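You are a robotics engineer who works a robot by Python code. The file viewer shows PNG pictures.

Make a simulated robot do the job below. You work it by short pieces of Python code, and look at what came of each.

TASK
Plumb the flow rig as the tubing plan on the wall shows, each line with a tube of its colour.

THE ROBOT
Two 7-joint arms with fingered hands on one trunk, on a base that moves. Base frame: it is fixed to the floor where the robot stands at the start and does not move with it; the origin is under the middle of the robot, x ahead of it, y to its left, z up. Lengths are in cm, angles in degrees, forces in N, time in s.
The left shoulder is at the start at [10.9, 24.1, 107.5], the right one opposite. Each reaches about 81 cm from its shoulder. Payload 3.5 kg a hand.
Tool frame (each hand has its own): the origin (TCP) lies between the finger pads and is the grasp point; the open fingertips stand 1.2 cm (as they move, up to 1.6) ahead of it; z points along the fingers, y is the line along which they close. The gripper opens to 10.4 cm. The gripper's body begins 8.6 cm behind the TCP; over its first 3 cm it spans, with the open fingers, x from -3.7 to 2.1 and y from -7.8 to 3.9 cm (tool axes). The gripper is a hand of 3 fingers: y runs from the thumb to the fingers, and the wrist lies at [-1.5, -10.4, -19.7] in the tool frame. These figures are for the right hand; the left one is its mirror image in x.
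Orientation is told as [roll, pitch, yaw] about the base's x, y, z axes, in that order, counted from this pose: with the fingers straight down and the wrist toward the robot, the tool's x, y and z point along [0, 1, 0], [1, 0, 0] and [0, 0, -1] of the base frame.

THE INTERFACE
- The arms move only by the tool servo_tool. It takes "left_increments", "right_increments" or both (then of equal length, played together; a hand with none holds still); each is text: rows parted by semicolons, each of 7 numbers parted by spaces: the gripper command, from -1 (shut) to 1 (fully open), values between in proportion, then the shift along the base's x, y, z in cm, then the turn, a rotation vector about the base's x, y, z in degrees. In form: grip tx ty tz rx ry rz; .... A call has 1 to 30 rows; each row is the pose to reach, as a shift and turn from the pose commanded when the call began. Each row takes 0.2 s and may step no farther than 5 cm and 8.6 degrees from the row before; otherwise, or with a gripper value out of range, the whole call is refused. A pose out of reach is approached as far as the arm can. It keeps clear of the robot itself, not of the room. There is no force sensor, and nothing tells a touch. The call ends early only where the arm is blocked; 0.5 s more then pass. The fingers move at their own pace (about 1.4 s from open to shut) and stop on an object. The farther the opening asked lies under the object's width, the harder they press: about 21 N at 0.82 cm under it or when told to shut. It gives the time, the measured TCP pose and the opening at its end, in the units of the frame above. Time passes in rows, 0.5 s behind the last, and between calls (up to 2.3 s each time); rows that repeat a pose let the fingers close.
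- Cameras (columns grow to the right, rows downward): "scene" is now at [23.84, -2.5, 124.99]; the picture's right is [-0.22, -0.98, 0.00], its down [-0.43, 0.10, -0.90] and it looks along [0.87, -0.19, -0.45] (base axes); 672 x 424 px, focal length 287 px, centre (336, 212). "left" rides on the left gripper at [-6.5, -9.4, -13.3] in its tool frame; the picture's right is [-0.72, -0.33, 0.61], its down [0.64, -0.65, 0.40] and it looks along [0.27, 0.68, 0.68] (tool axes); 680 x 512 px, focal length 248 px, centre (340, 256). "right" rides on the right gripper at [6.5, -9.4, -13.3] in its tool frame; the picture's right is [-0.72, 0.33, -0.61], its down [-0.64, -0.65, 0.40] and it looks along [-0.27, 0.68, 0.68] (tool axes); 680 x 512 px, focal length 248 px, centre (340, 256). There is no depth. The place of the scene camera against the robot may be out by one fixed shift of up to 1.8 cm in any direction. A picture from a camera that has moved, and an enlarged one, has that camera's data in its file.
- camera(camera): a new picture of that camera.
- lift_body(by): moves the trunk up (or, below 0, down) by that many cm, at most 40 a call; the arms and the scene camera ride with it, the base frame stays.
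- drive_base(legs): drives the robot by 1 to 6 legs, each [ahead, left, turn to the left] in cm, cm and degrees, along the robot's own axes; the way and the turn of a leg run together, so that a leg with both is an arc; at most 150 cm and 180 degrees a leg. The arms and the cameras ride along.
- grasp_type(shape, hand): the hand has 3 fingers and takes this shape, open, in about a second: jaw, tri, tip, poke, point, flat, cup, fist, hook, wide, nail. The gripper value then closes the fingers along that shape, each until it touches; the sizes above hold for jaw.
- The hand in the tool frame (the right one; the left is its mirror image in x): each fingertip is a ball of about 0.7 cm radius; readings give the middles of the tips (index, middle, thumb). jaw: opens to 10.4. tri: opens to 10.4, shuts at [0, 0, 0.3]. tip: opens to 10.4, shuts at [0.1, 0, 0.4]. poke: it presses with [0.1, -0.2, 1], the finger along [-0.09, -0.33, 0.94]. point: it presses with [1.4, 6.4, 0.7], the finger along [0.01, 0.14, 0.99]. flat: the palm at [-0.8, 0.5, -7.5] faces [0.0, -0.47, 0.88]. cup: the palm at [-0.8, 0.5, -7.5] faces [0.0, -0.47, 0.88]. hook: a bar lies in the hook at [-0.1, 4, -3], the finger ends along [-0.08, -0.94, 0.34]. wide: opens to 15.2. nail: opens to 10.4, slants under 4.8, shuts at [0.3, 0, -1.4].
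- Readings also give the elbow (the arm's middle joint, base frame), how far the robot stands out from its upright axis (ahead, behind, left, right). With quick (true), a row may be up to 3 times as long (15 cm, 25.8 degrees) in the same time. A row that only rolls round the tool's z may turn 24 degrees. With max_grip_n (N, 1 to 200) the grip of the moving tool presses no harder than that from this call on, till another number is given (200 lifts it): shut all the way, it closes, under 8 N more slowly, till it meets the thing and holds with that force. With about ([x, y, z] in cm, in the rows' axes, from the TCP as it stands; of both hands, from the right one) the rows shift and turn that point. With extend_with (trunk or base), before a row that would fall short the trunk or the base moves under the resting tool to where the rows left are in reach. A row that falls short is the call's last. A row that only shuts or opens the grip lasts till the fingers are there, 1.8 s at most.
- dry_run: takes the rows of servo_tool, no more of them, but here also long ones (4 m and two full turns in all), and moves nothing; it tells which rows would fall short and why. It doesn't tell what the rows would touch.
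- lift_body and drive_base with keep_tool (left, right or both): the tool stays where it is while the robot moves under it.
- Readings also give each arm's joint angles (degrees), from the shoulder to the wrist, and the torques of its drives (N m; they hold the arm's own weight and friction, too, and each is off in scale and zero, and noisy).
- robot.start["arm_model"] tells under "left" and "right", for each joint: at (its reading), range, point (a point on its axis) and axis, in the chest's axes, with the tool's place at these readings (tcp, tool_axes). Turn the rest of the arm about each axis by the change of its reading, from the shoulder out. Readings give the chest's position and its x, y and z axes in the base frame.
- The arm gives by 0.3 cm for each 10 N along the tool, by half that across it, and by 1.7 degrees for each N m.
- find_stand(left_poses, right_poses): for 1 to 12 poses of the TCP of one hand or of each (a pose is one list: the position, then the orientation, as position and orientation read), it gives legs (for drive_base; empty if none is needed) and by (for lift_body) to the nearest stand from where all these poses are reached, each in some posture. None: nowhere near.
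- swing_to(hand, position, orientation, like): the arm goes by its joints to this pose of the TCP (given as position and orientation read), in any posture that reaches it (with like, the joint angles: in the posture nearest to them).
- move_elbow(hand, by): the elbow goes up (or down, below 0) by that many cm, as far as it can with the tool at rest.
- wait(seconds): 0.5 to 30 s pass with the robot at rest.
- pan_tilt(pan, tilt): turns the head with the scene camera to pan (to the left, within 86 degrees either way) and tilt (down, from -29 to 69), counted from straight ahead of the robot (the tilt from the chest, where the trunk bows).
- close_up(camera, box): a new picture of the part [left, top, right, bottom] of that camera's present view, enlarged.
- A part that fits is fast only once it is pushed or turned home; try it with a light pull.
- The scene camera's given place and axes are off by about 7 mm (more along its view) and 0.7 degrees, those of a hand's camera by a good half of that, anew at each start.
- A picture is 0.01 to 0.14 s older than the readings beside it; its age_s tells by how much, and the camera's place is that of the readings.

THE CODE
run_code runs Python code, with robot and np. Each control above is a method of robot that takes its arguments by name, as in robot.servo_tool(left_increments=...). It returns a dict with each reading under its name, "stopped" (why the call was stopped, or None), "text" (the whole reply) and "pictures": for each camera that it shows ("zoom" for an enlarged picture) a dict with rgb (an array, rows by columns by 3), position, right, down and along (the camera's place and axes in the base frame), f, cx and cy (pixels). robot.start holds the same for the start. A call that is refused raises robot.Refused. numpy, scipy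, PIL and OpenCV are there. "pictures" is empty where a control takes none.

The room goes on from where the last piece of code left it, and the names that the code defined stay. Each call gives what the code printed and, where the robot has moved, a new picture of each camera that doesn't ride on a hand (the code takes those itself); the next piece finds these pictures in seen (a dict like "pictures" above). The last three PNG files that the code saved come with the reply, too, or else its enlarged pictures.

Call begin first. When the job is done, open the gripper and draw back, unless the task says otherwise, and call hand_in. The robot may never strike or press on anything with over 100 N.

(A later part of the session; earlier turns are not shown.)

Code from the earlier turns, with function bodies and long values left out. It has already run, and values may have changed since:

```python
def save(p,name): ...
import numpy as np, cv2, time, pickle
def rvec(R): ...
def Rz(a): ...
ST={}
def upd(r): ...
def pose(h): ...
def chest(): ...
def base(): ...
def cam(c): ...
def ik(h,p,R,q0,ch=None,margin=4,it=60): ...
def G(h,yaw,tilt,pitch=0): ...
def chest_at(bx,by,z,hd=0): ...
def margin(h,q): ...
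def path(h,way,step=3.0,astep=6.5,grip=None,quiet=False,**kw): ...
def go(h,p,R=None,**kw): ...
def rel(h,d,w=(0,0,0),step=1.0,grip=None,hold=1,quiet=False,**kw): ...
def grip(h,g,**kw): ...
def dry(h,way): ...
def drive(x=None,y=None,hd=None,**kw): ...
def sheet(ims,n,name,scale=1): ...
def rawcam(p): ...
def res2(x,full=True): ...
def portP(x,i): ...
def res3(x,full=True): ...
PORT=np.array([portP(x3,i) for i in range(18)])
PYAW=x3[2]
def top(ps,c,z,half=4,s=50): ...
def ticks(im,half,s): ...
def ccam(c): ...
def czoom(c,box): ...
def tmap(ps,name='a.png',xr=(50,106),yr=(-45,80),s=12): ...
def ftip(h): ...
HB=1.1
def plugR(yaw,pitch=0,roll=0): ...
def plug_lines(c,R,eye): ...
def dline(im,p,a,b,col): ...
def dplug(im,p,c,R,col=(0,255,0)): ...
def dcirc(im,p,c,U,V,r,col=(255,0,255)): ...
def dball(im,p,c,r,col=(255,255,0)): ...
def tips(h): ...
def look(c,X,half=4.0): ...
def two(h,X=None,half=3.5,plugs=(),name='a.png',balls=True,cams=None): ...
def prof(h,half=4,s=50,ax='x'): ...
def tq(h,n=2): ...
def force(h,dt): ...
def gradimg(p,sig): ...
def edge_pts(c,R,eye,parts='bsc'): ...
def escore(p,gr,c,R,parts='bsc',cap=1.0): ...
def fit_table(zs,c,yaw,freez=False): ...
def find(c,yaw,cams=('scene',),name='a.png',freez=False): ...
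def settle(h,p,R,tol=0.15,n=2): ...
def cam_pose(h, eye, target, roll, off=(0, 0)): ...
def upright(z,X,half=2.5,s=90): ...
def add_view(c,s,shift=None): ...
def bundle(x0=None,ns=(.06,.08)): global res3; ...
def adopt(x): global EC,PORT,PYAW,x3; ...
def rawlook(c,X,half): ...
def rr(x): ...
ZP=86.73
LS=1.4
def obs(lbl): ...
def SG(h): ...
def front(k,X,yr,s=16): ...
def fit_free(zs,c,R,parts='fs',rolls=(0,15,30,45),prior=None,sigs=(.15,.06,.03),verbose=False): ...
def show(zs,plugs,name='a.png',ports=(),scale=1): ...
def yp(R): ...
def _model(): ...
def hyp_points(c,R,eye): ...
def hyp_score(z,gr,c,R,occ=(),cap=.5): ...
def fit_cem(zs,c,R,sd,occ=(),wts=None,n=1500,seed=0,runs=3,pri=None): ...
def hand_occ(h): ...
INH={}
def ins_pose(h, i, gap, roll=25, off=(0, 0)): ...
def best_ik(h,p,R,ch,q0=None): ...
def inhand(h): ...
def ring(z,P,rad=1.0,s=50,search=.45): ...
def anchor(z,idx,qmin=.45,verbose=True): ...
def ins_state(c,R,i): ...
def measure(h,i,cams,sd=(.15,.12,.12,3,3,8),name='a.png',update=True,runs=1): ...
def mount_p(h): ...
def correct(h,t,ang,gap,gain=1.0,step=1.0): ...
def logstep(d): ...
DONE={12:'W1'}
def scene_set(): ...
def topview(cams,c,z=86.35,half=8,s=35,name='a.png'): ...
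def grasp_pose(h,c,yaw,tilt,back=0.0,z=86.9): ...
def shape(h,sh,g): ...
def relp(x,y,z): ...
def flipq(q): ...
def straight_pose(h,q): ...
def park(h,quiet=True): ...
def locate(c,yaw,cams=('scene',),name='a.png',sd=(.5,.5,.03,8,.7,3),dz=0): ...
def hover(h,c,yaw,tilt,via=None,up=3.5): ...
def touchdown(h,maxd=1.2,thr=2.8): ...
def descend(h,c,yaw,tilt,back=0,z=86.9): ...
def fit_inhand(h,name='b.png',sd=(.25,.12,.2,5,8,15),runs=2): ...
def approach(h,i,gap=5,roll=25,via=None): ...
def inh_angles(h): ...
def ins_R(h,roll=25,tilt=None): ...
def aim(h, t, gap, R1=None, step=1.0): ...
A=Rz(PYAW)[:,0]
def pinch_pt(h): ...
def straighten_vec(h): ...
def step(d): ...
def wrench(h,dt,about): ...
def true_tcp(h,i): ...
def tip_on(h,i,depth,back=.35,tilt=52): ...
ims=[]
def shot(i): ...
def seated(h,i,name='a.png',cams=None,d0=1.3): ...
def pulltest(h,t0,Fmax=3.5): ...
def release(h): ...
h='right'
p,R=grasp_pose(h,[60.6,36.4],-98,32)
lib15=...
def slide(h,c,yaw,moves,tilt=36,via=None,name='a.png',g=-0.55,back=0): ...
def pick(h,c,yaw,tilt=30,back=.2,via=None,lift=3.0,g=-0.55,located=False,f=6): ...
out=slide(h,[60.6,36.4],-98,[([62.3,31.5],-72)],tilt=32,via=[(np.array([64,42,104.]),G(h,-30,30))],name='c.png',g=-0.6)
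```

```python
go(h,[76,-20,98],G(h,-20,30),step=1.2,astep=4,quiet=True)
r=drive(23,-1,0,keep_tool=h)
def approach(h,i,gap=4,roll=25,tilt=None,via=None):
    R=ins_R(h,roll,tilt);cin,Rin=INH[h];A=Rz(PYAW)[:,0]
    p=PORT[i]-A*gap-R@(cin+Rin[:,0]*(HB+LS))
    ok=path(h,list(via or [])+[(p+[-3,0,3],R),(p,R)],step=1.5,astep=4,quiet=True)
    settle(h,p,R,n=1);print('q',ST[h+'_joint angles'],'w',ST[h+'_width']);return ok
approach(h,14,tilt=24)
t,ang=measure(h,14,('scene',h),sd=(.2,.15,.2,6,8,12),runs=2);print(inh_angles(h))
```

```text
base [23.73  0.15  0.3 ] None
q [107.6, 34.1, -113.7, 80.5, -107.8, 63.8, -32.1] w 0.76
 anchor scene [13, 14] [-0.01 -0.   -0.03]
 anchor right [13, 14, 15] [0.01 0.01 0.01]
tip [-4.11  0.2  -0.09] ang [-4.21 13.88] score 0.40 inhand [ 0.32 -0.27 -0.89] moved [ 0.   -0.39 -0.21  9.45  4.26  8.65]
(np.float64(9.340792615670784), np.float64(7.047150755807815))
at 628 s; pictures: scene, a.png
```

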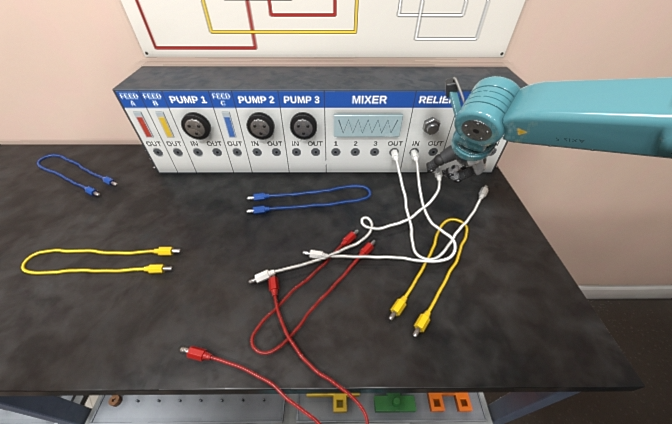

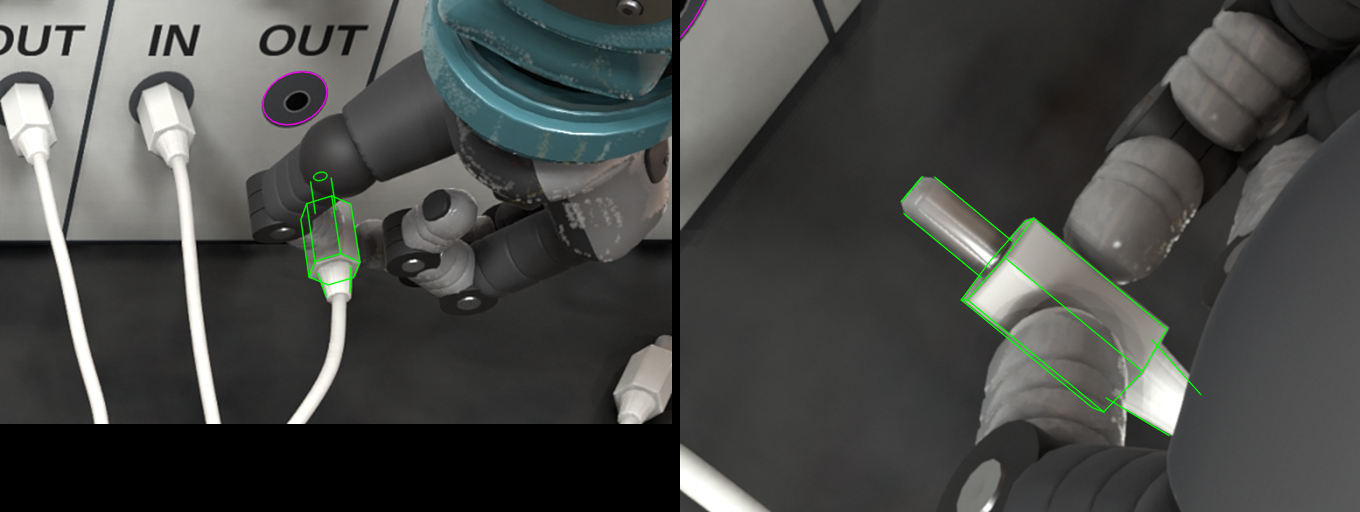

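```python
lib16=r'''
def stage1(h,i,t,tilt,roll=25,cams=None,Fstop=4.0,dmax=.85):
    cams=cams or ('scene',h);A=Rz(PYAW)[:,0]
    aim(h,t,1.6,ins_R(h,roll,tilt));t,ang=measure(h,i,cams,sd=(.15,.12,.12,4,5,8),name='b.png')
    aim(h,t,0.5);t,ang=measure(h,i,cams,sd=(.1,.1,.1,3,3,6),name='b.png')
    if np.abs(t[1:]).max()>.3 or abs(t[0]+.5)>.35: print('large offset, stop');return None
    t0=tq(h,4);x=t[0];L=[]
    def st(d):
        rel(h,d,quiet=True);F=force(h,tq(h,2)-t0);L.append('%.2f:%s'%(x,np.round(F,1)));return F
    x=-.1;F=st(A*(-.1-t[0])-[0,t[1],t[2]]);x=.15;F=st(A*.25);x=.35;F=st(A*.2)
    if F[0]<-Fstop: print('blocked at mouth',L);rel(h,-A*1.0,quiet=True);return None
    d,Q=straighten_vec(h);n=int(np.ceil(np.linalg.norm(d)/.25)) if np.linalg.norm(d)>.15 else 0
    for k in range(n): x+=.05;F=st(d/n+A*.05)
    if n:
        c,Rp=inhand(h);P=pinch_pt(h);p,R=pose(h);INH[h]=(R.T@(P+Q@(c-P)-p),R.T@Q@Rp)
    while x<dmax+.15 and F[0]>-Fstop:
        x+=.17;F=st(A*.17+np.clip([0,F[1]*.02,F[2]*.02],-.07,.07))
    print(' '.join(L))
    if F[0]<-1.5: rel(h,A*F[0]/25,quiet=True)
    t,ang=measure(h,i,cams,sd=(.25,.12,.12,5,6,8),runs=2);print(inh_angles(h),ST[h+'_width'])
    return t[0]
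'''
open('lib16.py','w').write(lib16);exec(lib16)
d=stage1(h,14,t,22)
```

```text
anchor scene [13] [-0.02 -0.   -0.03]
 anchor right [15] [-0.01 -0.05  0.02]
tip [-1.56 -0.04 -0.01] ang [-5.13 12.62] score 0.44 inhand [ 0.3  -0.25 -0.93] moved [-0.01  0.02  0.03  0.94 -0.48 -0.73]
 anchor scene [13] [-0.02 -0.01 -0.03]
 anchor right [15] [-0.11 -0.03 -0.01]
tip [-0.54 -0.05  0.19] ang [-5.21 12.18] score 0.38 inhand [ 0.34 -0.21 -0.91] moved [ 0.04 -0.03  0.02 -0.45  0.05  0.49]
-0.10:[-0.  -0.1 -0.2] 0.15:[ 0.1 -0.1 -0.1] 0.35:[-1.1 -0.2 -0.1] 0.40:[-0.7 -0.5 -1.9] 0.45:[-0.6  0.2 -1.3] 0.50:[-2.  -0.5 -0.5] 0.67:[-2.7 -0.5 -0.6] 0.84:[-3.3 -0.3 -0.2] 1.01:[-4.3 -0.1 -0.4]
 anchor scene [13] [-0.02 -0.01 -0.03]
 anchor right [] [0. 0. 0.]
tip [ 0.43 -0.08 -0.14] ang [-0.18 -0.92] score 0.31 inhand [-0.11 -0.31 -1.05] moved [-0.37  0.02 -0.04 -0.97  0.16  1.61]
(np.float64(23.202392300289063), np.float64(7.727821020794474)) 0.82
at 643 s; pictures: scene, b.png, a.png
```

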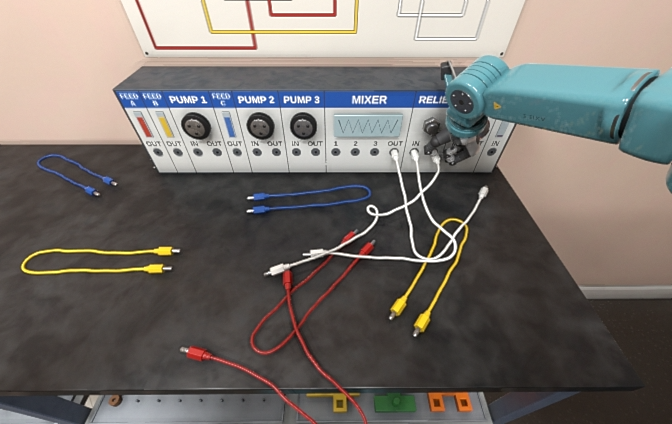

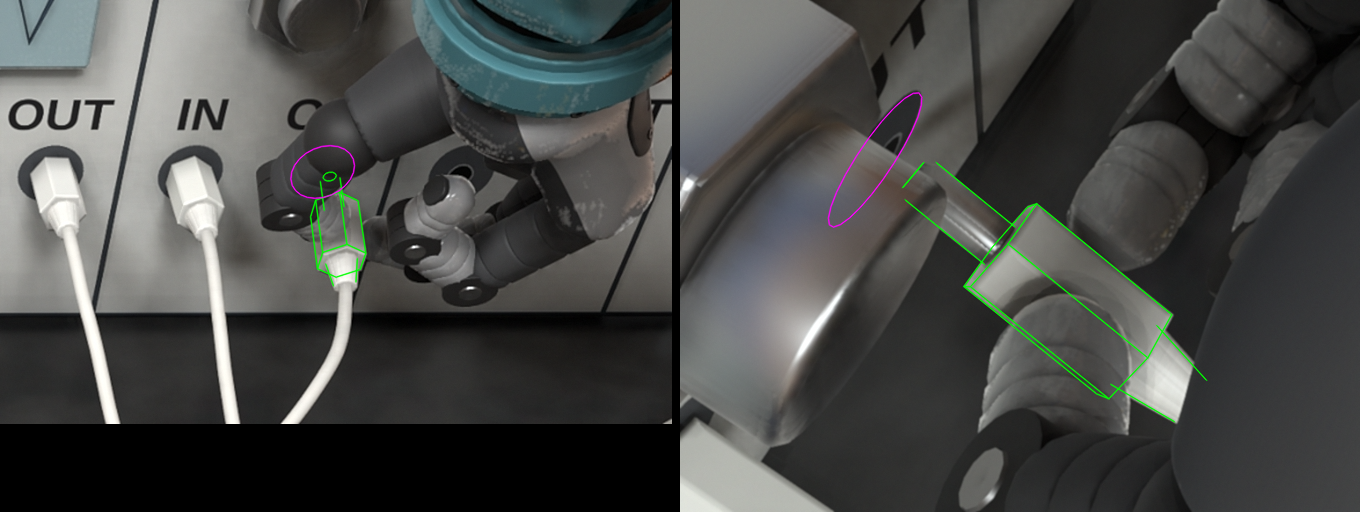

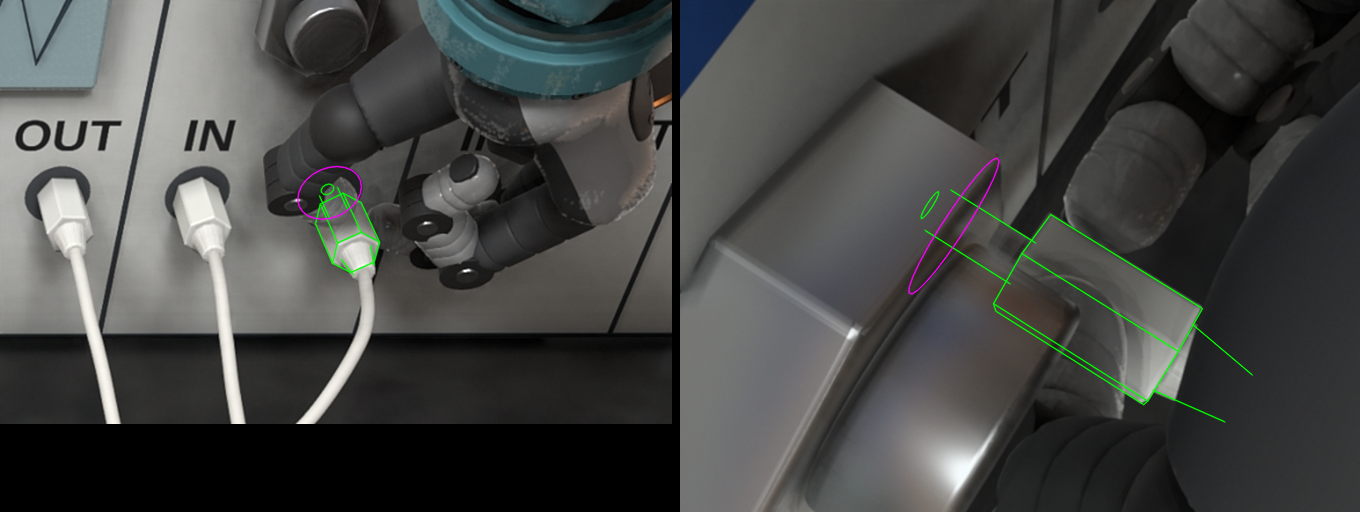

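```python
t0=tq(h,4);p0=pose(h)[0]
grip(h,-1,max_grip_n=14,quiet=True);upd(robot.wait(seconds=.5));F=force(h,tq(h,2)-t0);print(F,ST[h+'_width'])
for k in range(4):
    F=step(A*.17+np.clip([0,F[1]*.02,F[2]*.02],-.07,.07))
    if F[0]<-6: break
t,ang=measure(h,14,('scene',h),sd=(.2,.12,.12,4,5,8),runs=2)
save(look(h,PORT[14]+[-2,-2,5],7),'b.png')
```

```text
[ 0.75  0.02 -0.31] 0.76
[ 0.17  0.   -0.01] [ 0.01 -0.04  0.02] [-2.07 -0.48 -1.38] 0.63
[ 0.17 -0.01 -0.03] [ 0.06 -0.03 -0.05] [-3.33 -0.4  -0.8 ] 0.58
[ 0.17 -0.01 -0.02] [ 0.25 -0.06 -0.03] [-6.56 -0.46  0.08] 0.57
 anchor scene [13] [-0.02 -0.01 -0.03]
 anchor right [] [0. 0. 0.]
tip [ 0.55 -0.01 -0.04] ang [2.56 4.87] score 0.30 inhand [-0.23 -0.24 -1.  ] moved [-0.07 -0.12  0.03  5.89 -2.91 -3.77]
at 649 s; pictures: scene, a.png, b.png
```

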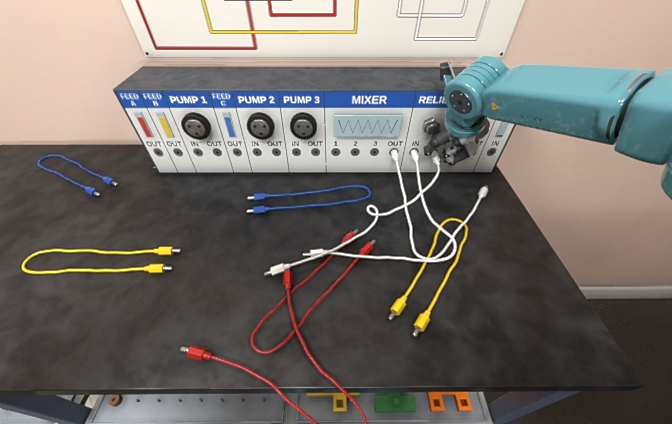

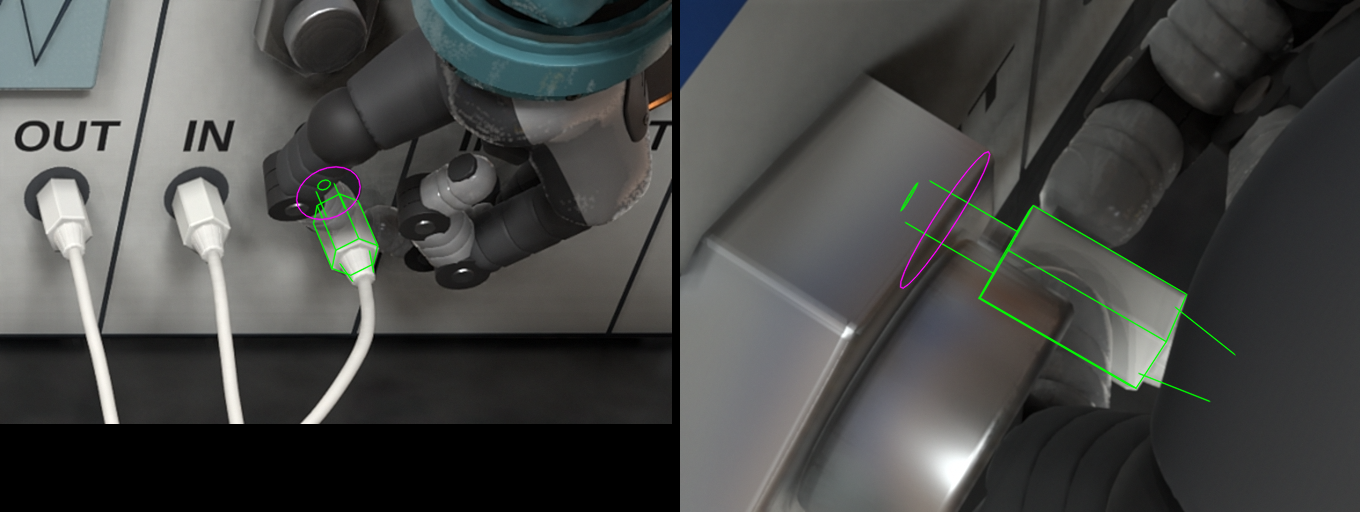

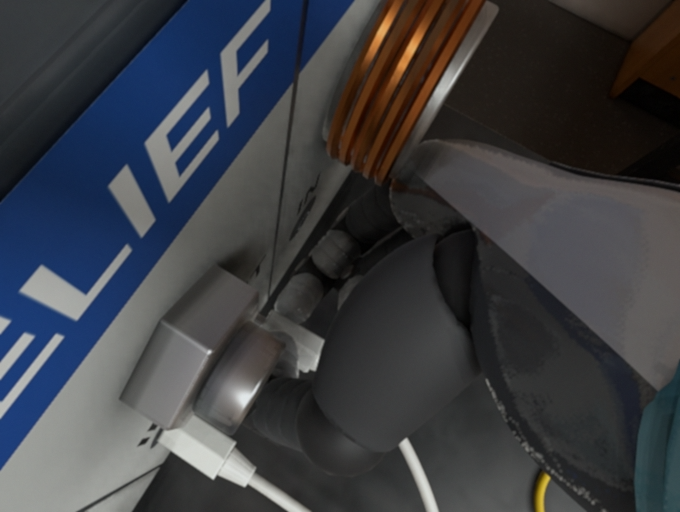

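```python
F=step(-A*.28)
grip(h,-0.68,quiet=True,max_grip_n=200);upd(robot.wait(seconds=.5));print(ST[h+'_width'],force(h,tq(h,2)-t0))
t,ang=measure(h,14,('scene',h),sd=(.2,.15,.15,4,5,8),runs=2,name='b.png')
c,Rp=inhand(h);d=(c-Rp[:,0]*.35)-pinch_pt(h);print(d)
```

```text
[-0.28 -0.   -0.  ] [ 0.23 -0.06 -0.03] [-2.51 -0.68  0.2 ] 0.52
1.66 [-1.1  -0.41 -0.05]
 anchor scene [13] [-0.02 -0.01 -0.03]
 anchor right [] [0. 0. 0.]
tip [ 0.43 -0.07  0.01] ang [-0.15  6.03] score 0.34 inhand [-0.23 -0.26 -1.06] moved [-0.02  0.06  0.01  0.71  2.88 60.19]
[-0.72  0.23 -0.54]
at 653 s; pictures: scene, b.png
```

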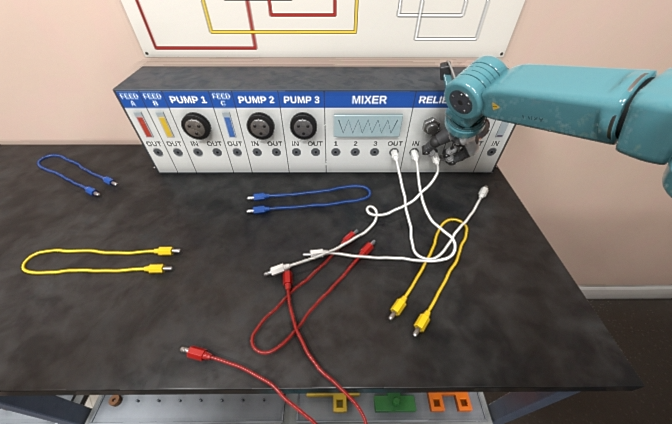

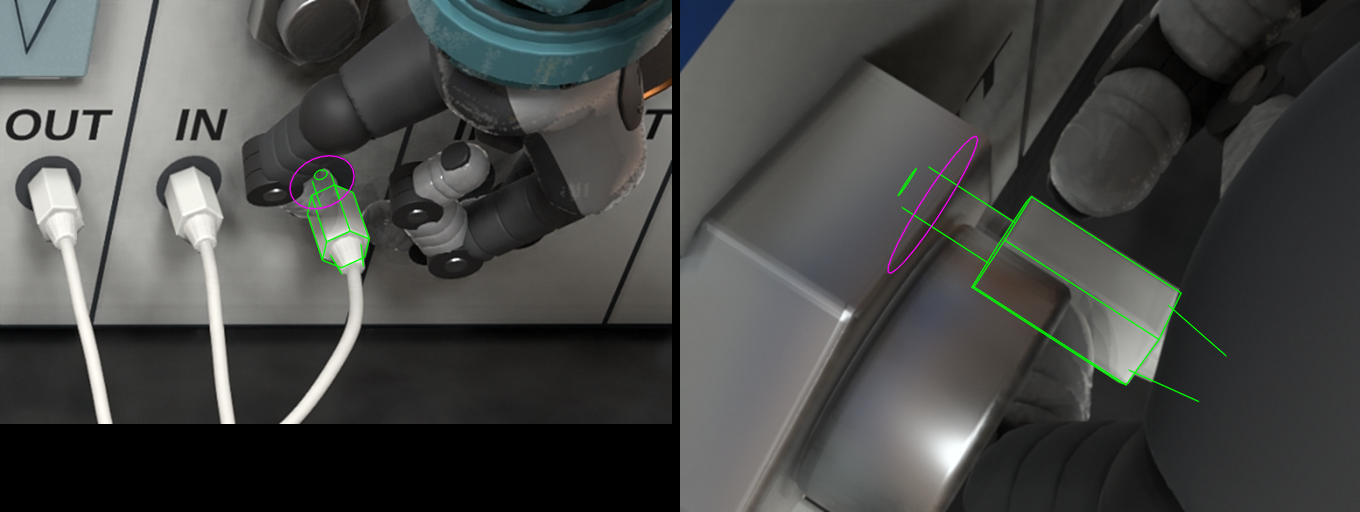

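```python
lib17=r'''
def loose_fit(h,i,d0,name='b.png',cams=None):
    A=Rz(PYAW)[:,0];zs=[]
    for k in cams or (h,):
        z1=anchor(look(k,PORT[i],8),[i-2,i-1,i,i+1,i+2],verbose=False);z=look(k,PORT[i]-A*1.8,2.8);z['position']=z['position']+z1['shift'];zs.append(z)
    c0=PORT[i]+A*(d0-LS-HB)+[0,0,-.1]
    def pri(cc,RR):
        a=RR[:,:,0];s=((PORT[i]-cc)@A)/(a@A);e=cc+a*s[:,None]-PORT[i];return .02*(e**2).sum(1)/.06**2
    c,Rp,rs=fit_cem(zs,c0,plugR(PYAW,3,0),(.3,.15,.15,4,4,15),hand_occ(h),runs=3,n=900,pri=pri);t,ang=ins_state(c,Rp,i)
    print('loose: depth %.2f'%t[0],t[1:],ang,'score %.2f'%rs[0][0]);show(zs,[(c,Rp)],name,[PORT[i]],scale=.6);return c,Rp,t[0],rs[0][0]
def stage2(h,i,d0,tilt=52,back=.3):
    global ims
    A=Rz(PYAW)[:,0];c=PORT[i]+A*(d0-LS-HB)
    if pose(h)[0][0]>89 or pose(h)[0][2]<94.5: rel(h,[min(0,88-pose(h)[0][0]),0,max(0,95-pose(h)[0][2])],quiet=True)
    shape(h,'tip',-0.56)
    p,R=grasp_pose(h,c,PYAW,tilt,back,c[2])
    if not path(h,[(p+[-6,0,4.5],R),(p+[-3.5,0,2.8],R)],step=1.5,quiet=True): return False
    c,Rp,d,sc=loose_fit(h,i,d0)
    if sc<.2 or d<.15: print('plug not found in port');return False
    g=c-Rp[:,0]*back;p,R=grasp_pose(h,g,PYAW,tilt,0,g[2]-.1)
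    q,u=true_tcp(h,i);rel(h,p+[-.4,0,2.3]-q,rvec(R@pose(h)[1].T),quiet=True);rel(h,[.4,0,-1.0],step=.6,quiet=True,hold=2)
    q,u=true_tcp(h,i);rel(h,p-q,step=.5,quiet=True,hold=2)
    q,u=true_tcp(h,i);print('off',q-p,u)
    if np.linalg.norm(q-p)>.08: rel(h,p-q,quiet=True,hold=2)
    t0=tq(h,4);ims=[];L=[]
    def shot(): ims.append(upright(look(h,PORT[i]-A*1.3,3),PORT[i]-A*1.3,3,50))
    grip(h,-1,max_grip_n=6,quiet=True);upd(robot.wait(seconds=.5))
    e=PORT[i]-g;e-=A*(e@A);rel(h,e*.9,quiet=True)
    grip(h,-1,max_grip_n=16,quiet=True);upd(robot.wait(seconds=.5));F=force(h,tq(h,2)-t0);shot();L.append('%s w%.2f'%(np.round(F,1),ST[h+'_width']))
    x=d;ok=False
    for k in range(16):
        rel(h,A*.17+np.clip([0,F[1]*.02,F[2]*.02],-.07,.07),quiet=True);x+=.17;F=force(h,tq(h,2)-t0);L.append('%.2f:%s'%(x,np.round(F,1)))
        if k%3==2: shot()
        if ST[h+'_width']<.3: break
        if F[0]<-13.5 and x>1.3+13/20: ok=True;break
        if F[0]<-16: break
    shot();print(' '.join(L),'w',ST[h+'_width']);sheet(ims,4,'c.png')
    held=pulltest(h,t0) if ok else False
    if not ok and F[0]<-3: rel(h,A*(F[0]+1)/23,quiet=True)
    release(h);d=seated(h,i)
    print('held',held);return held and d>1.2
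'''
open('lib17.py','w').write(lib17);exec(lib17)
release(h)
print(stage2(h,14,.43))
```

```text
loose: depth 0.37 [-0.01  0.02] [-0.74  2.62] score 0.44
off [-0.15 -0.01 -0.02] [13, 14, 15, 16]
[ 0.1 -0.6 -0.2] w1.06 0.54:[-2.7 -0.7 -0.3] 0.71:[-3.1 -0.5 -0.2] 0.88:[-4.5 -0.8 -0.5] 1.05:[-7.4 -1.  -0.4] 1.22:[-8.8 -0.5 -0.3] 1.39:[-12.3   0.2   0.4] 1.56:[-8.5  0.1 -0. ] 1.73:[-10.    0.3   0. ] 1.90:[-12.7  -1.1   0.1] 2.07:[-16.7  -0.4   1.2] w 1.18
pull [np.float64(-4.1), np.float64(-3.9), np.float64(-1.1), np.float64(2.4), np.float64(5.1)] back 1.23
port 14 depth 1.29 [-0.02  0.07] [-0.45  1.7 ] score 0.40 [[13, 14, 15, 16]]
held True
True
at 696 s; pictures: scene, b.png, c.png, a.png
```

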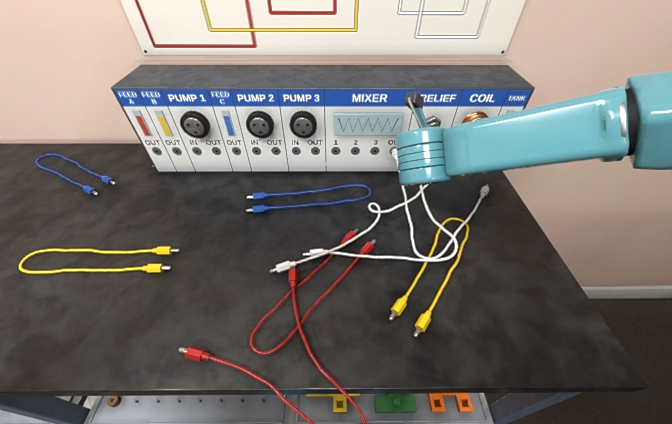

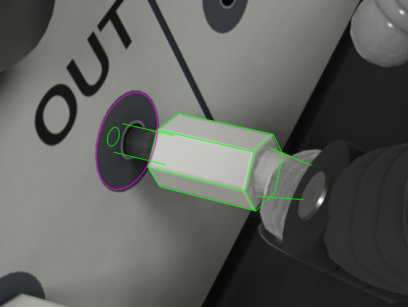

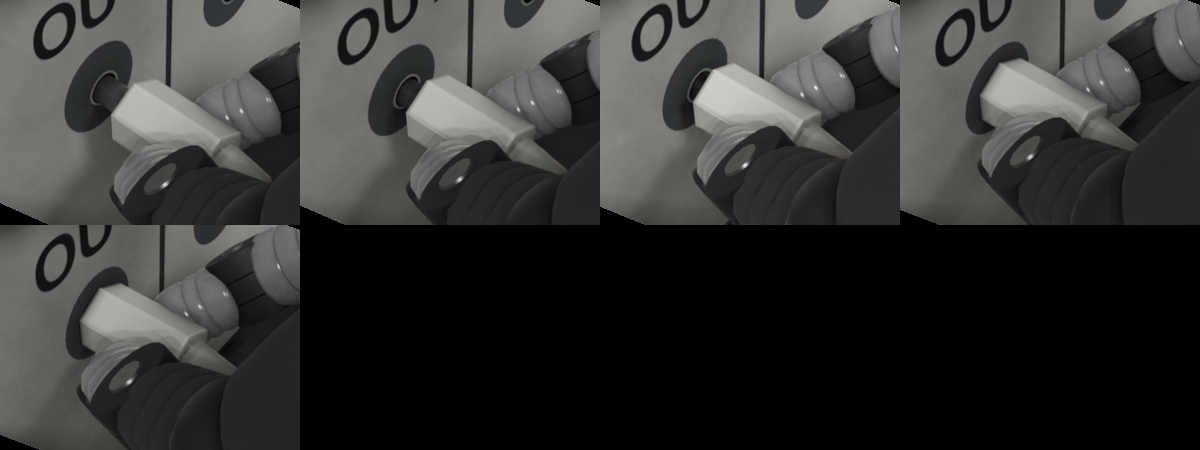

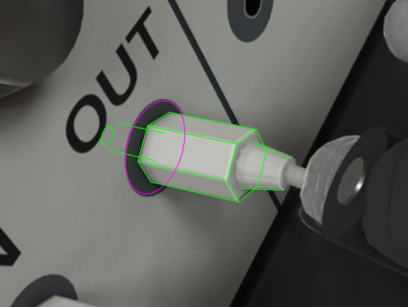

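```python
DONE[14]='W3';park('right')
def scene_set():
    f=ccam('scene');ps=[f]
    for u in (0,221,442):
        for v in (130,274): ps.append(czoom('scene',[u,v,u+230,v+150]))
    return ps
SS=scene_set();tmap(SS,'a.png',xr=(44,100),yr=(-45,60),s=14)
save(czoom('scene',[240,190,400,300]),'b.png')
upd(robot.pan_tilt(pan=0,tilt=62));save(czoom('scene',[160,150,480,350]),'c.png');upd(robot.pan_tilt(pan=0,tilt=45));
```

```text
at 700 s; pictures: scene, a.png, b.png, c.png
```

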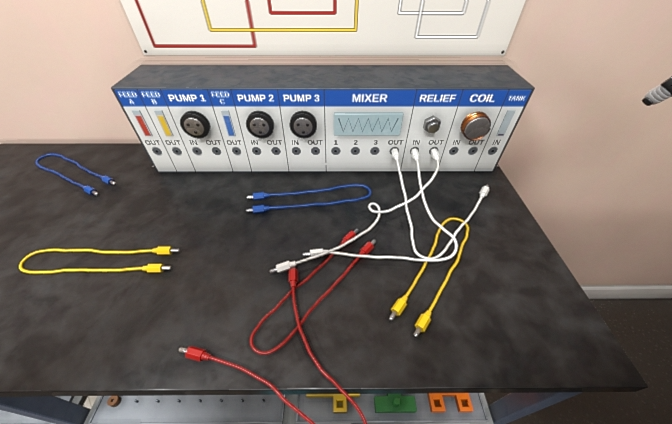

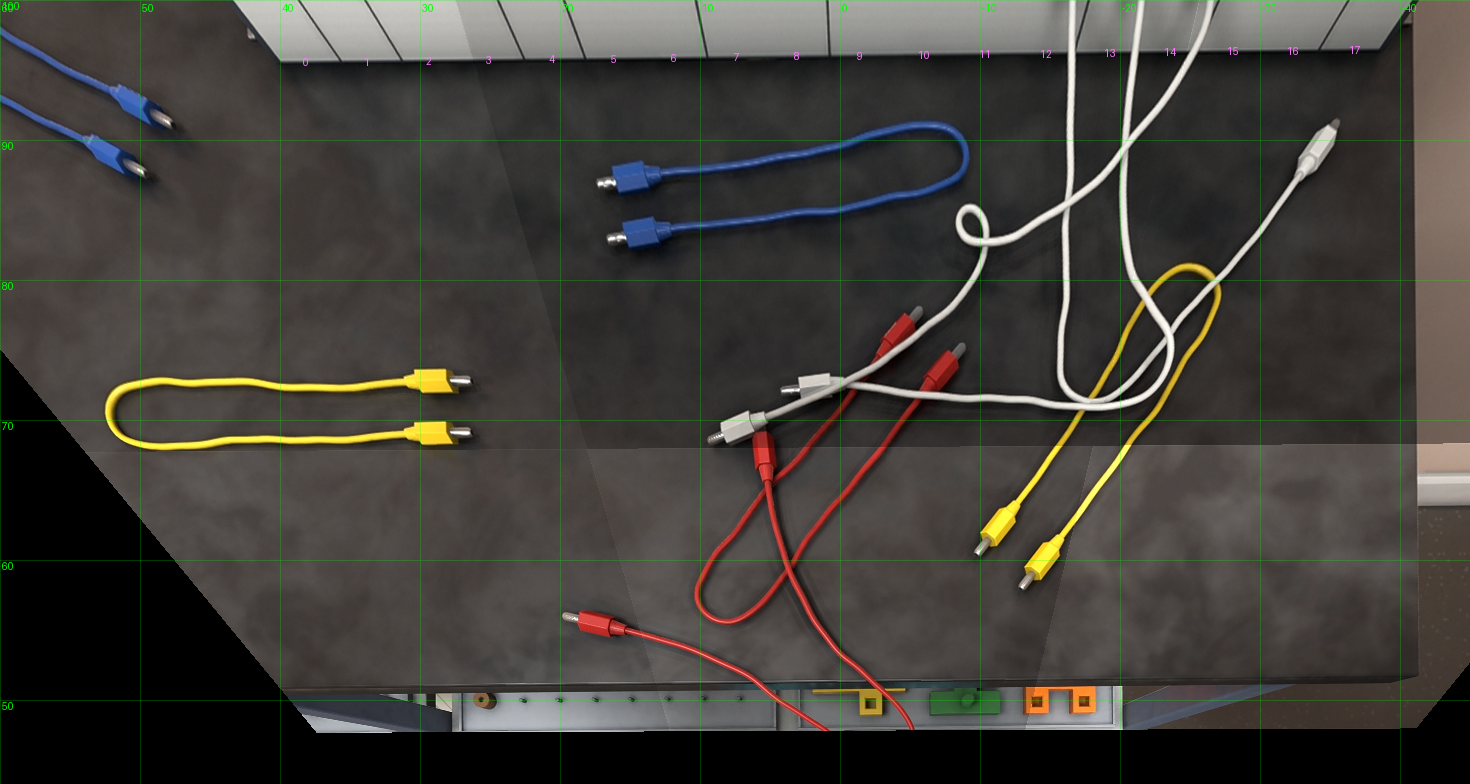

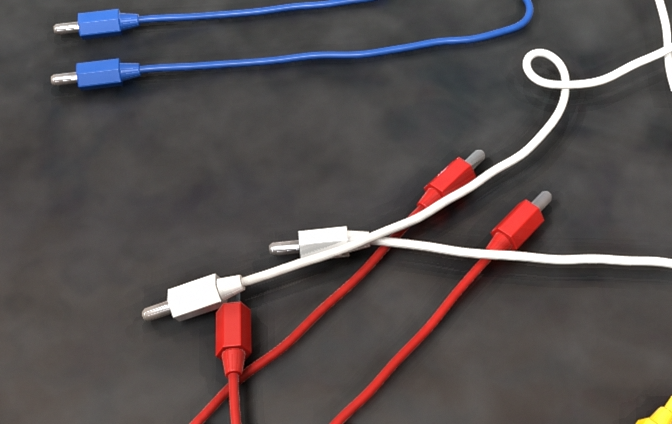

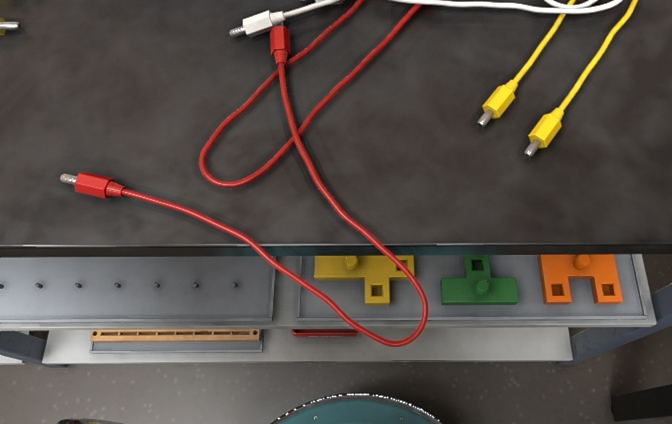

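```python
lib18=r'''
def stand_cost(h,poses,b,q0=None,cz=None):
    ch=chest_at(b[0],b[1],cz or chest()[0][2],b[2]);q=np.array(q0 if q0 is not None else [105,45,-112,95,-110,70,-30],float);cost=0;Q=[]
    for p,R in poses:
        q,e,P=ik(h,p,R,q,ch,margin=2,it=30)
        if e>.2: return 1e3+e,Q
        m=margin(h,q);Q.append(q.round().astype(int).tolist())
        wr=Rz(-b[2])@(P[5]-[b[0],b[1],0])
        cost=max(cost,np.sum(np.maximum(0,1-m/[25,25,15,25,25,20,25])**2)+max(0,(40-q[3])/25)**2+max(0,(104-P[3][2])/6)**2+max(0,(36-wr[0])/8)**2+max(0,(18-abs(q[5]))/25)**2)
    return cost,Q
def stands(h,poses,xs=(23,14,5),hds=(0,),n=4,offs=range(0,56,7),q0=None):
    y0=np.mean([p[1] for p,R in poses]);out=[];b0=base()
    for x in xs:
        for hd in hds:
            for o in offs:
                y=y0+o*SG(h)
                if y<-9: continue
                c,Q=stand_cost(h,poses,(x,y,hd),q0)
                out.append((c+.002*np.hypot(x-b0[0],y-b0[1])+.003*abs(hd),(x,round(y),hd),Q))
    out.sort(key=lambda o:o[0])
    for o in out[:n]: print('%.2f'%o[0],o[1],o[2])
    return out[0][1]
def gp(h,c,yaw,tilt=32,z=86.9): return np.array([c[0],c[1],z]),G(h,yaw,tilt)
'''
open('lib18.py','w').write(lib18);exec(lib18)
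h='right';b=stands(h,[gp(h,[55.4,17.5],73),gp(h,[60,30],65),gp(h,[63,42],45)],xs=(12,4,-4),offs=range(-7,43,7))
```

```text
0.16 (-4, 44, 0) [[107, 60, -123, 103, -138, 25, -75], [99, 38, -111, 96, -145, 45, -55], [94, 9, -104, 76, -143, 70, -40]]
0.17 (-4, 58, 0) [[111, 70, -128, 86, -71, 15, -149], [108, 53, -124, 93, -137, 26, -67], [99, 31, -111, 90, -144, 60, -41]]
0.17 (-4, 51, 0) [[114, 65, -132, 96, -117, 15, -98], [99, 48, -111, 97, -142, 38, -63], [94, 22, -104, 85, -145, 68, -42]]
0.18 (-4, 37, 0) [[105, 52, -120, 106, -146, 34, -61], [99, 27, -112, 93, -145, 51, -49], [94, -4, -106, 62, -139, 69, -40]]
at 700 s; pictures: none, as the robot has not moved
```

```python
r=drive(0,0,0);r=drive(0,38,0)
out=slide(h,[55.4,17.5],73,[([61,28],62),([64,42],55)],via=[(np.array([54,8,104.]),G(h,60,32))])
park(h);SS=scene_set();tmap(SS,'b.png',xr=(44,100),yr=(-45,75),s=11)
```

```text
base [-0.5  -0.25 -0.3 ] None
base [ 0.4  38.46 -0.9 ] None
plug [55.5  17.29 86.74] yaw,pitch [76.66  0.21] score 0.56
touch cmd 87.21 z 87.26 [0.01 0.03 3.19]
dz 0.20 widths [0.65, 0.67, 0.67, 0.65, 0.65]
at 738 s; pictures: scene, a.png, b.png
```

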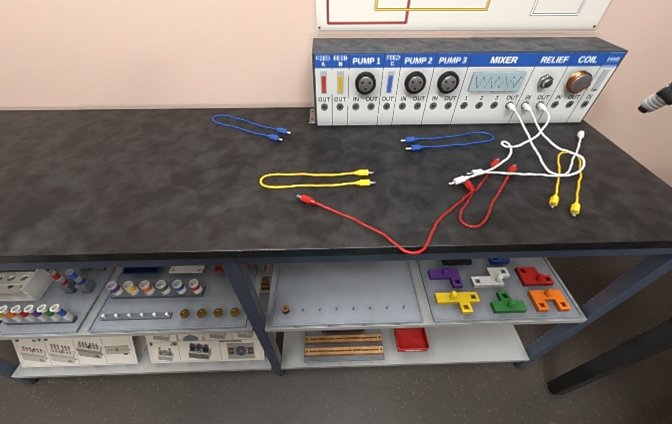

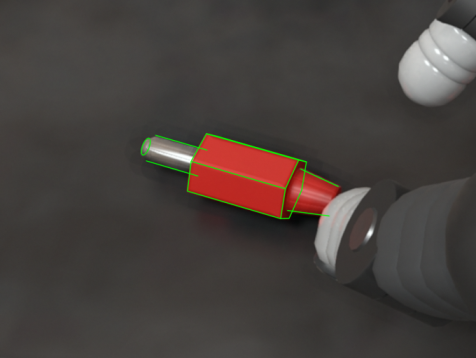

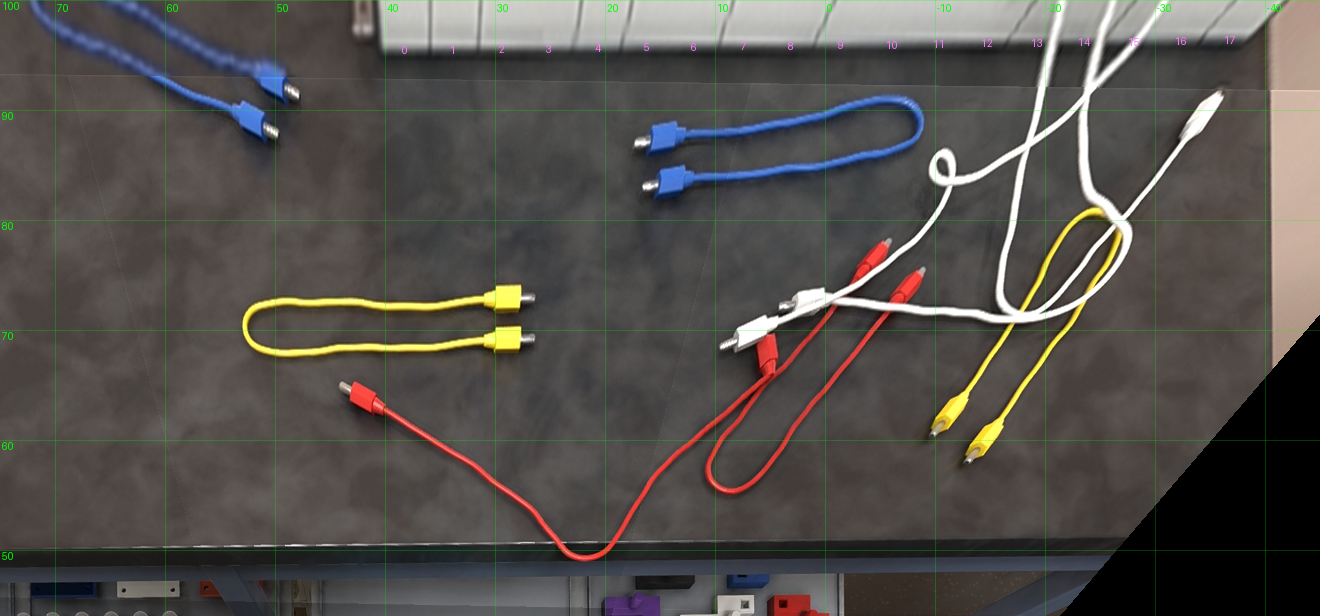

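```python
r=drive(6,78,0)
out=slide(h,[63.8,42.4],58,[([63,52],75),([63,66],70),([64,70],30)],via=[(np.array([60,38,104.]),G(h,55,32))])
park(h);r=drive(16,36,0);SS=scene_set();tmap(SS,'b.png',xr=(44,100),yr=(-45,75),s=11)
```

```text
base [ 6.05 77.66 -0.8 ] None
plug [63.75 41.86 86.73] yaw,pitch [60.24  0.25] score 0.55
touch cmd 87.04 z 87.14 [-1.79 -0.31  3.32]
dz 0.08 widths [0.64, 0.62, 0.79, 0.8, 0.8, 0.82]
base [16.01 36.1  -0.2 ] None
at 777 s; pictures: scene, a.png, b.png
```

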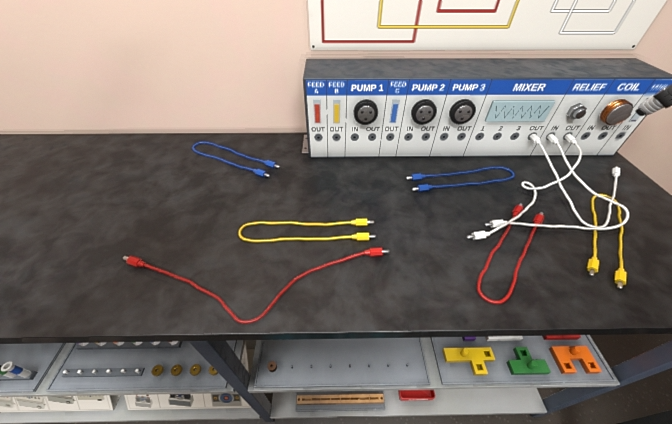

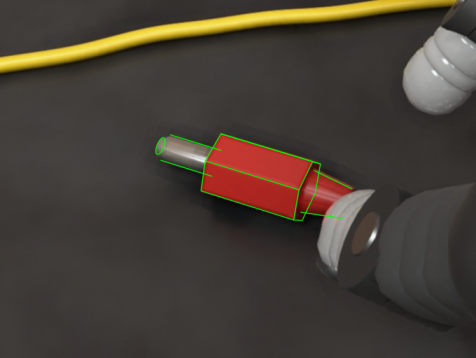

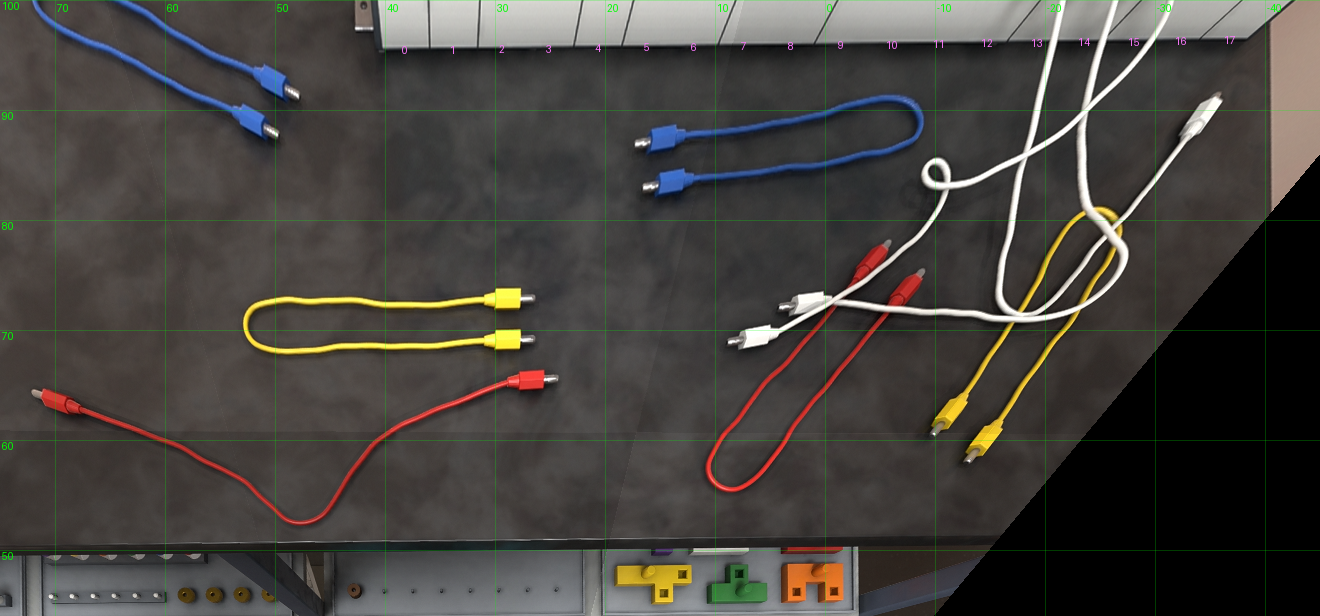

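```python
r=drive(23,-4,0)
c,yaw=locate([89.3,-34],-35,('scene',),'c.png',sd=(.7,.7,.03,8,.7,3))
p,R=grasp_pose(h,c,yaw,30);print(p,'wrist',p+R@[-1.5,-10.4,-19.7],'cam',p+R@mount_p(h),'thumb',p+R@[0,-4.5,-2])
print(dry(h,[(p+[-3,2,8],R),(p,R)]))
```

```text
base [23.15 -2.58  0.3 ] None
plug [ 89.2  -34.03  86.73] yaw,pitch [-35.02   0.15] score 0.60
[ 89.09 -33.86  87.08] wrist [ 85.93 -18.94 103.39] cam [ 93.44 -24.85 102.08] thumb [ 90.85 -29.6   88.81]
every row is in reach
right fingertips at the last pose, as now bent (base frame): [[75.1, -58.4, 86.7], [74.6, -54.5, 90.7], [78.0, -55.9, 86.8]]
at 780 s; pictures: scene, c.png
```

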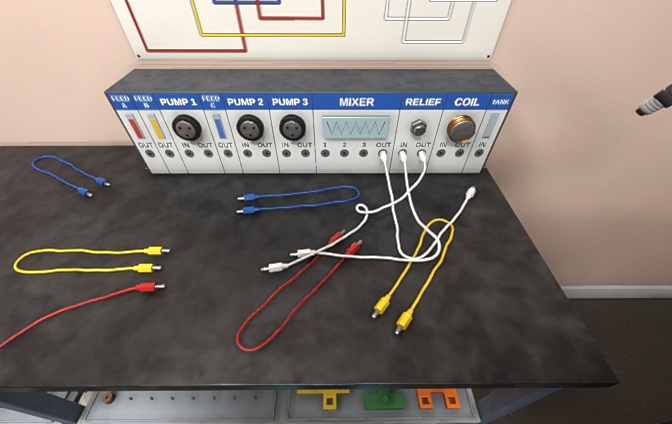

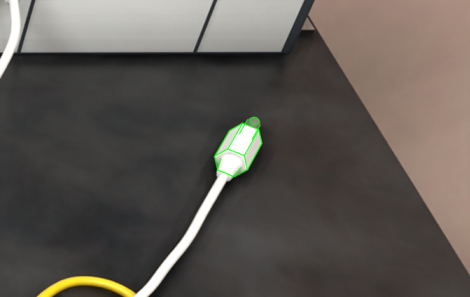

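```python
lib19=r'''
def hand_spheres(h,sh,w=2.3):
    S=[('cam',(6.9,-10.4,-14.3),2.1),('back',(1.0,2.6,-7.3),1.4),('palm',(0,0,-9.5),2.3),('tbase',(0,-4.2,-7),2.0),('flange',(-1.5,-5.3,-13),4.),('wrist',(-1.5,-10.4,-19.7),5.5),('mid',(-1.1,3.2,-2.9),.8)]
    e=w/2+.75
    if sh=='nail': S+=[('ttip',(.3,-e,-1.45),.8),('tdip',(.3,-e-2.4,-1.85),.9),('tpp',(.2,-4.3,-3.7),1.1),('itip',(.3,e,-1.3),.7),('idip',(.4,e+1.8,-1.36),.8),('ipip',(.9,e+3.4,-3.2),.9)]
    else: S+=[('ttip',(0,-e,.4),.85),('tdip',(0,-e-1.15,-1.4),.9),('tpp',(0,-3.4,-3.5),1.1),('itip',(.1,e,.5),.7),('idip',(.3,e+.9,-.7),.8),('ipip',(.6,e+1.7,-3.1),.9)]
    return [(n,np.array(c)*[SG(h),1,1],r) for n,c,r in S]
def clearance(h,p,R,sh=None,skip=()):
    sh=sh or ST[h+'_shape'];M=Rz(PYAW);O=PORT[0];best=(99,'')
    Yp=[(M.T@(P-O))[1] for P in PORT]
    cyl=[('pump',(Yp[i]+Yp[i+1])/2,6.6,2.8,1.4) for i in(2,5,7)]+[('relief',(Yp[13]+Yp[14])/2,6.6,1.0,2.1),('reliefb',(Yp[13]+Yp[14])/2,6.6,1.8,1.1),('coil',(Yp[15]+Yp[16])/2,6.6,2.8,2.0)]
    cyl+=[('plug%d'%i,Yp[i],0,.75,2.3) for i in DONE if i not in skip]+[('cone%d'%i,Yp[i],0,.45,3.3) for i in DONE if i not in skip]
    for n,c,r in hand_spheres(h,sh):
        x,y,z=M.T@(p+R@c-O)
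        ds=[(np.linalg.norm([max(-x,0),max(y-2.6,Yp[17]-2.6-y,0),max(z-14,0)]),'panel'),(np.linalg.norm([max(-x-.7,0),max(y-Yp[9]-.5,Yp[12]-.5-y,0),max(abs(z-6.6)-2.7,0)]),'mixer')]
        ds+=[(np.hypot(max(-x-L,0),max(np.hypot(y-cy,z-cz)-rr,0)),nm) for nm,cy,cz,rr,L in cyl]
        d,nm=min(ds)
        if d-r<best[0]: best=(round(float(d-r),2),n+'-'+nm)
    return best
'''
open('lib19.py','w').write(lib19);exec(lib19)
p,R=grasp_pose(h,c,yaw,46);print(clearance(h,p,R,'tip'))
p,R=grasp_pose(h,[85,-32.5],-30,30);print(clearance(h,p+[.6,-.3,-1.5],R,'nail'))
out=slide(h,c,yaw,[([85.3,-32.7],-22)],tilt=46,name='c.png')
if out: print(pick(h,out[0],out[1]-5,f=8))
```

```text
(2.59, 'cam-relief')
(3.32, 'cam-relief')
plug [ 89.28 -34.01  86.73] yaw,pitch [-34.96   0.15] score 0.63
touch cmd 87.26 z 87.28 [-0.91 -0.38  2.89]
dz 0.26 widths [0.87, 0.88]
plug [ 85.7  -33.2   86.73] yaw,pitch [-36.49   0.27] score 0.64
touch cmd 85.44 z 85.45 [-0.16  0.24  3.21]
dz 0.04 widths [1.1, 1.04, 1.04]
inhand [ 0.52 -0.16 -1.2 ] tilt 24.4 side -0.8 scores [np.float64(0.6), np.float64(0.6)] w 1.04
True
at 814 s; pictures: scene, c.png, a.png, b.png
```

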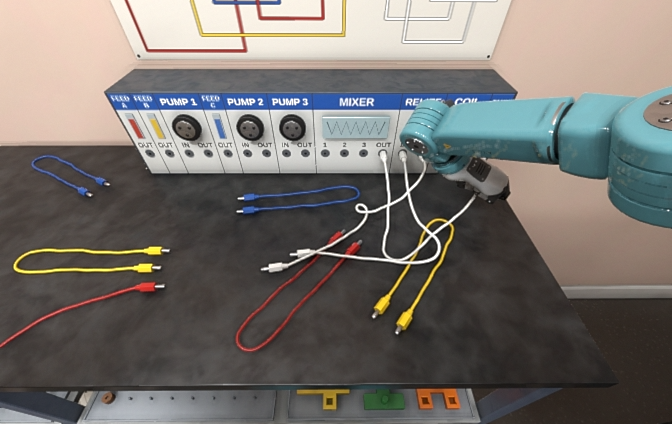

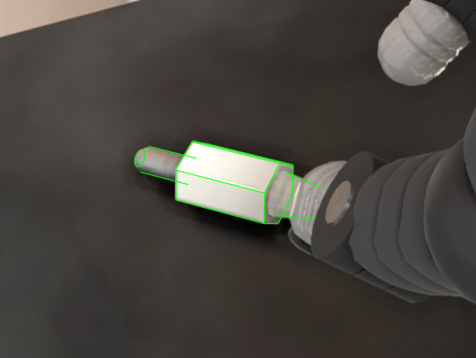

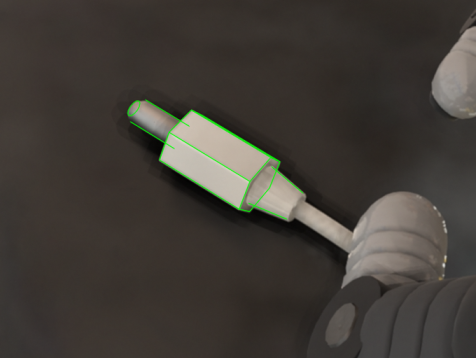

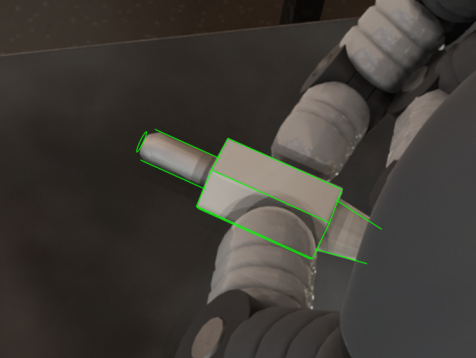

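```python
def ins_clear(h,i,depth,roll,tilt):
    R=ins_R(h,roll,tilt);cin,Rin=INH[h];A=Rz(PYAW)[:,0];P=np.array([.32*SG(h),-.22,-1.43])
    t,s=inh_angles(h);r=Rin.T@(P-cin)
    p=PORT[i]+A*(depth-LS-HB+r[0])-R@P
    return clearance(h,p,R,'nail')
def front(h,i,roll=25,tmin=22,via=None):
    tl=max(tmin,inh_angles(h)[0])
    if not approach(h,i,roll=roll,tilt=tl,via=via): print('approach short')
    t,ang=measure(h,i,('scene',h),sd=(.2,.15,.2,6,8,12),runs=2);tl=max(tmin,inh_angles(h)[0]);print(inh_angles(h),'clear',ins_clear(h,i,.7,roll,tl))
    return t,tl
print([ins_clear(h,15,.7,r_,24) for r_ in(20,25,30,35)])
t,tl=front(h,15,roll=28)
```

```text
[(0.28, 'tdip-plug14'), (0.63, 'tdip-plug14'), (0.61, 'tbase-coil'), (0.58, 'tbase-coil')]
q [105.4, 33.5, -110.1, 74.0, -102.6, 68.9, -31.0] w 0.79
 anchor scene [14, 15] [-0.04 -0.02 -0.02]
 anchor right [14, 15] [-0.02  0.08  0.07]
tip [-4.05 -0.11 -0.05] ang [-8.71  5.88] score 0.43 inhand [ 0.47 -0.21 -0.95] moved [ 0.06 -0.19 -0.17  5.59  8.95  1.79]
(np.float64(15.029971739774867), np.float64(3.97382478495995)) clear (0.67, 'back-coil')
at 818 s; pictures: scene, a.png
```

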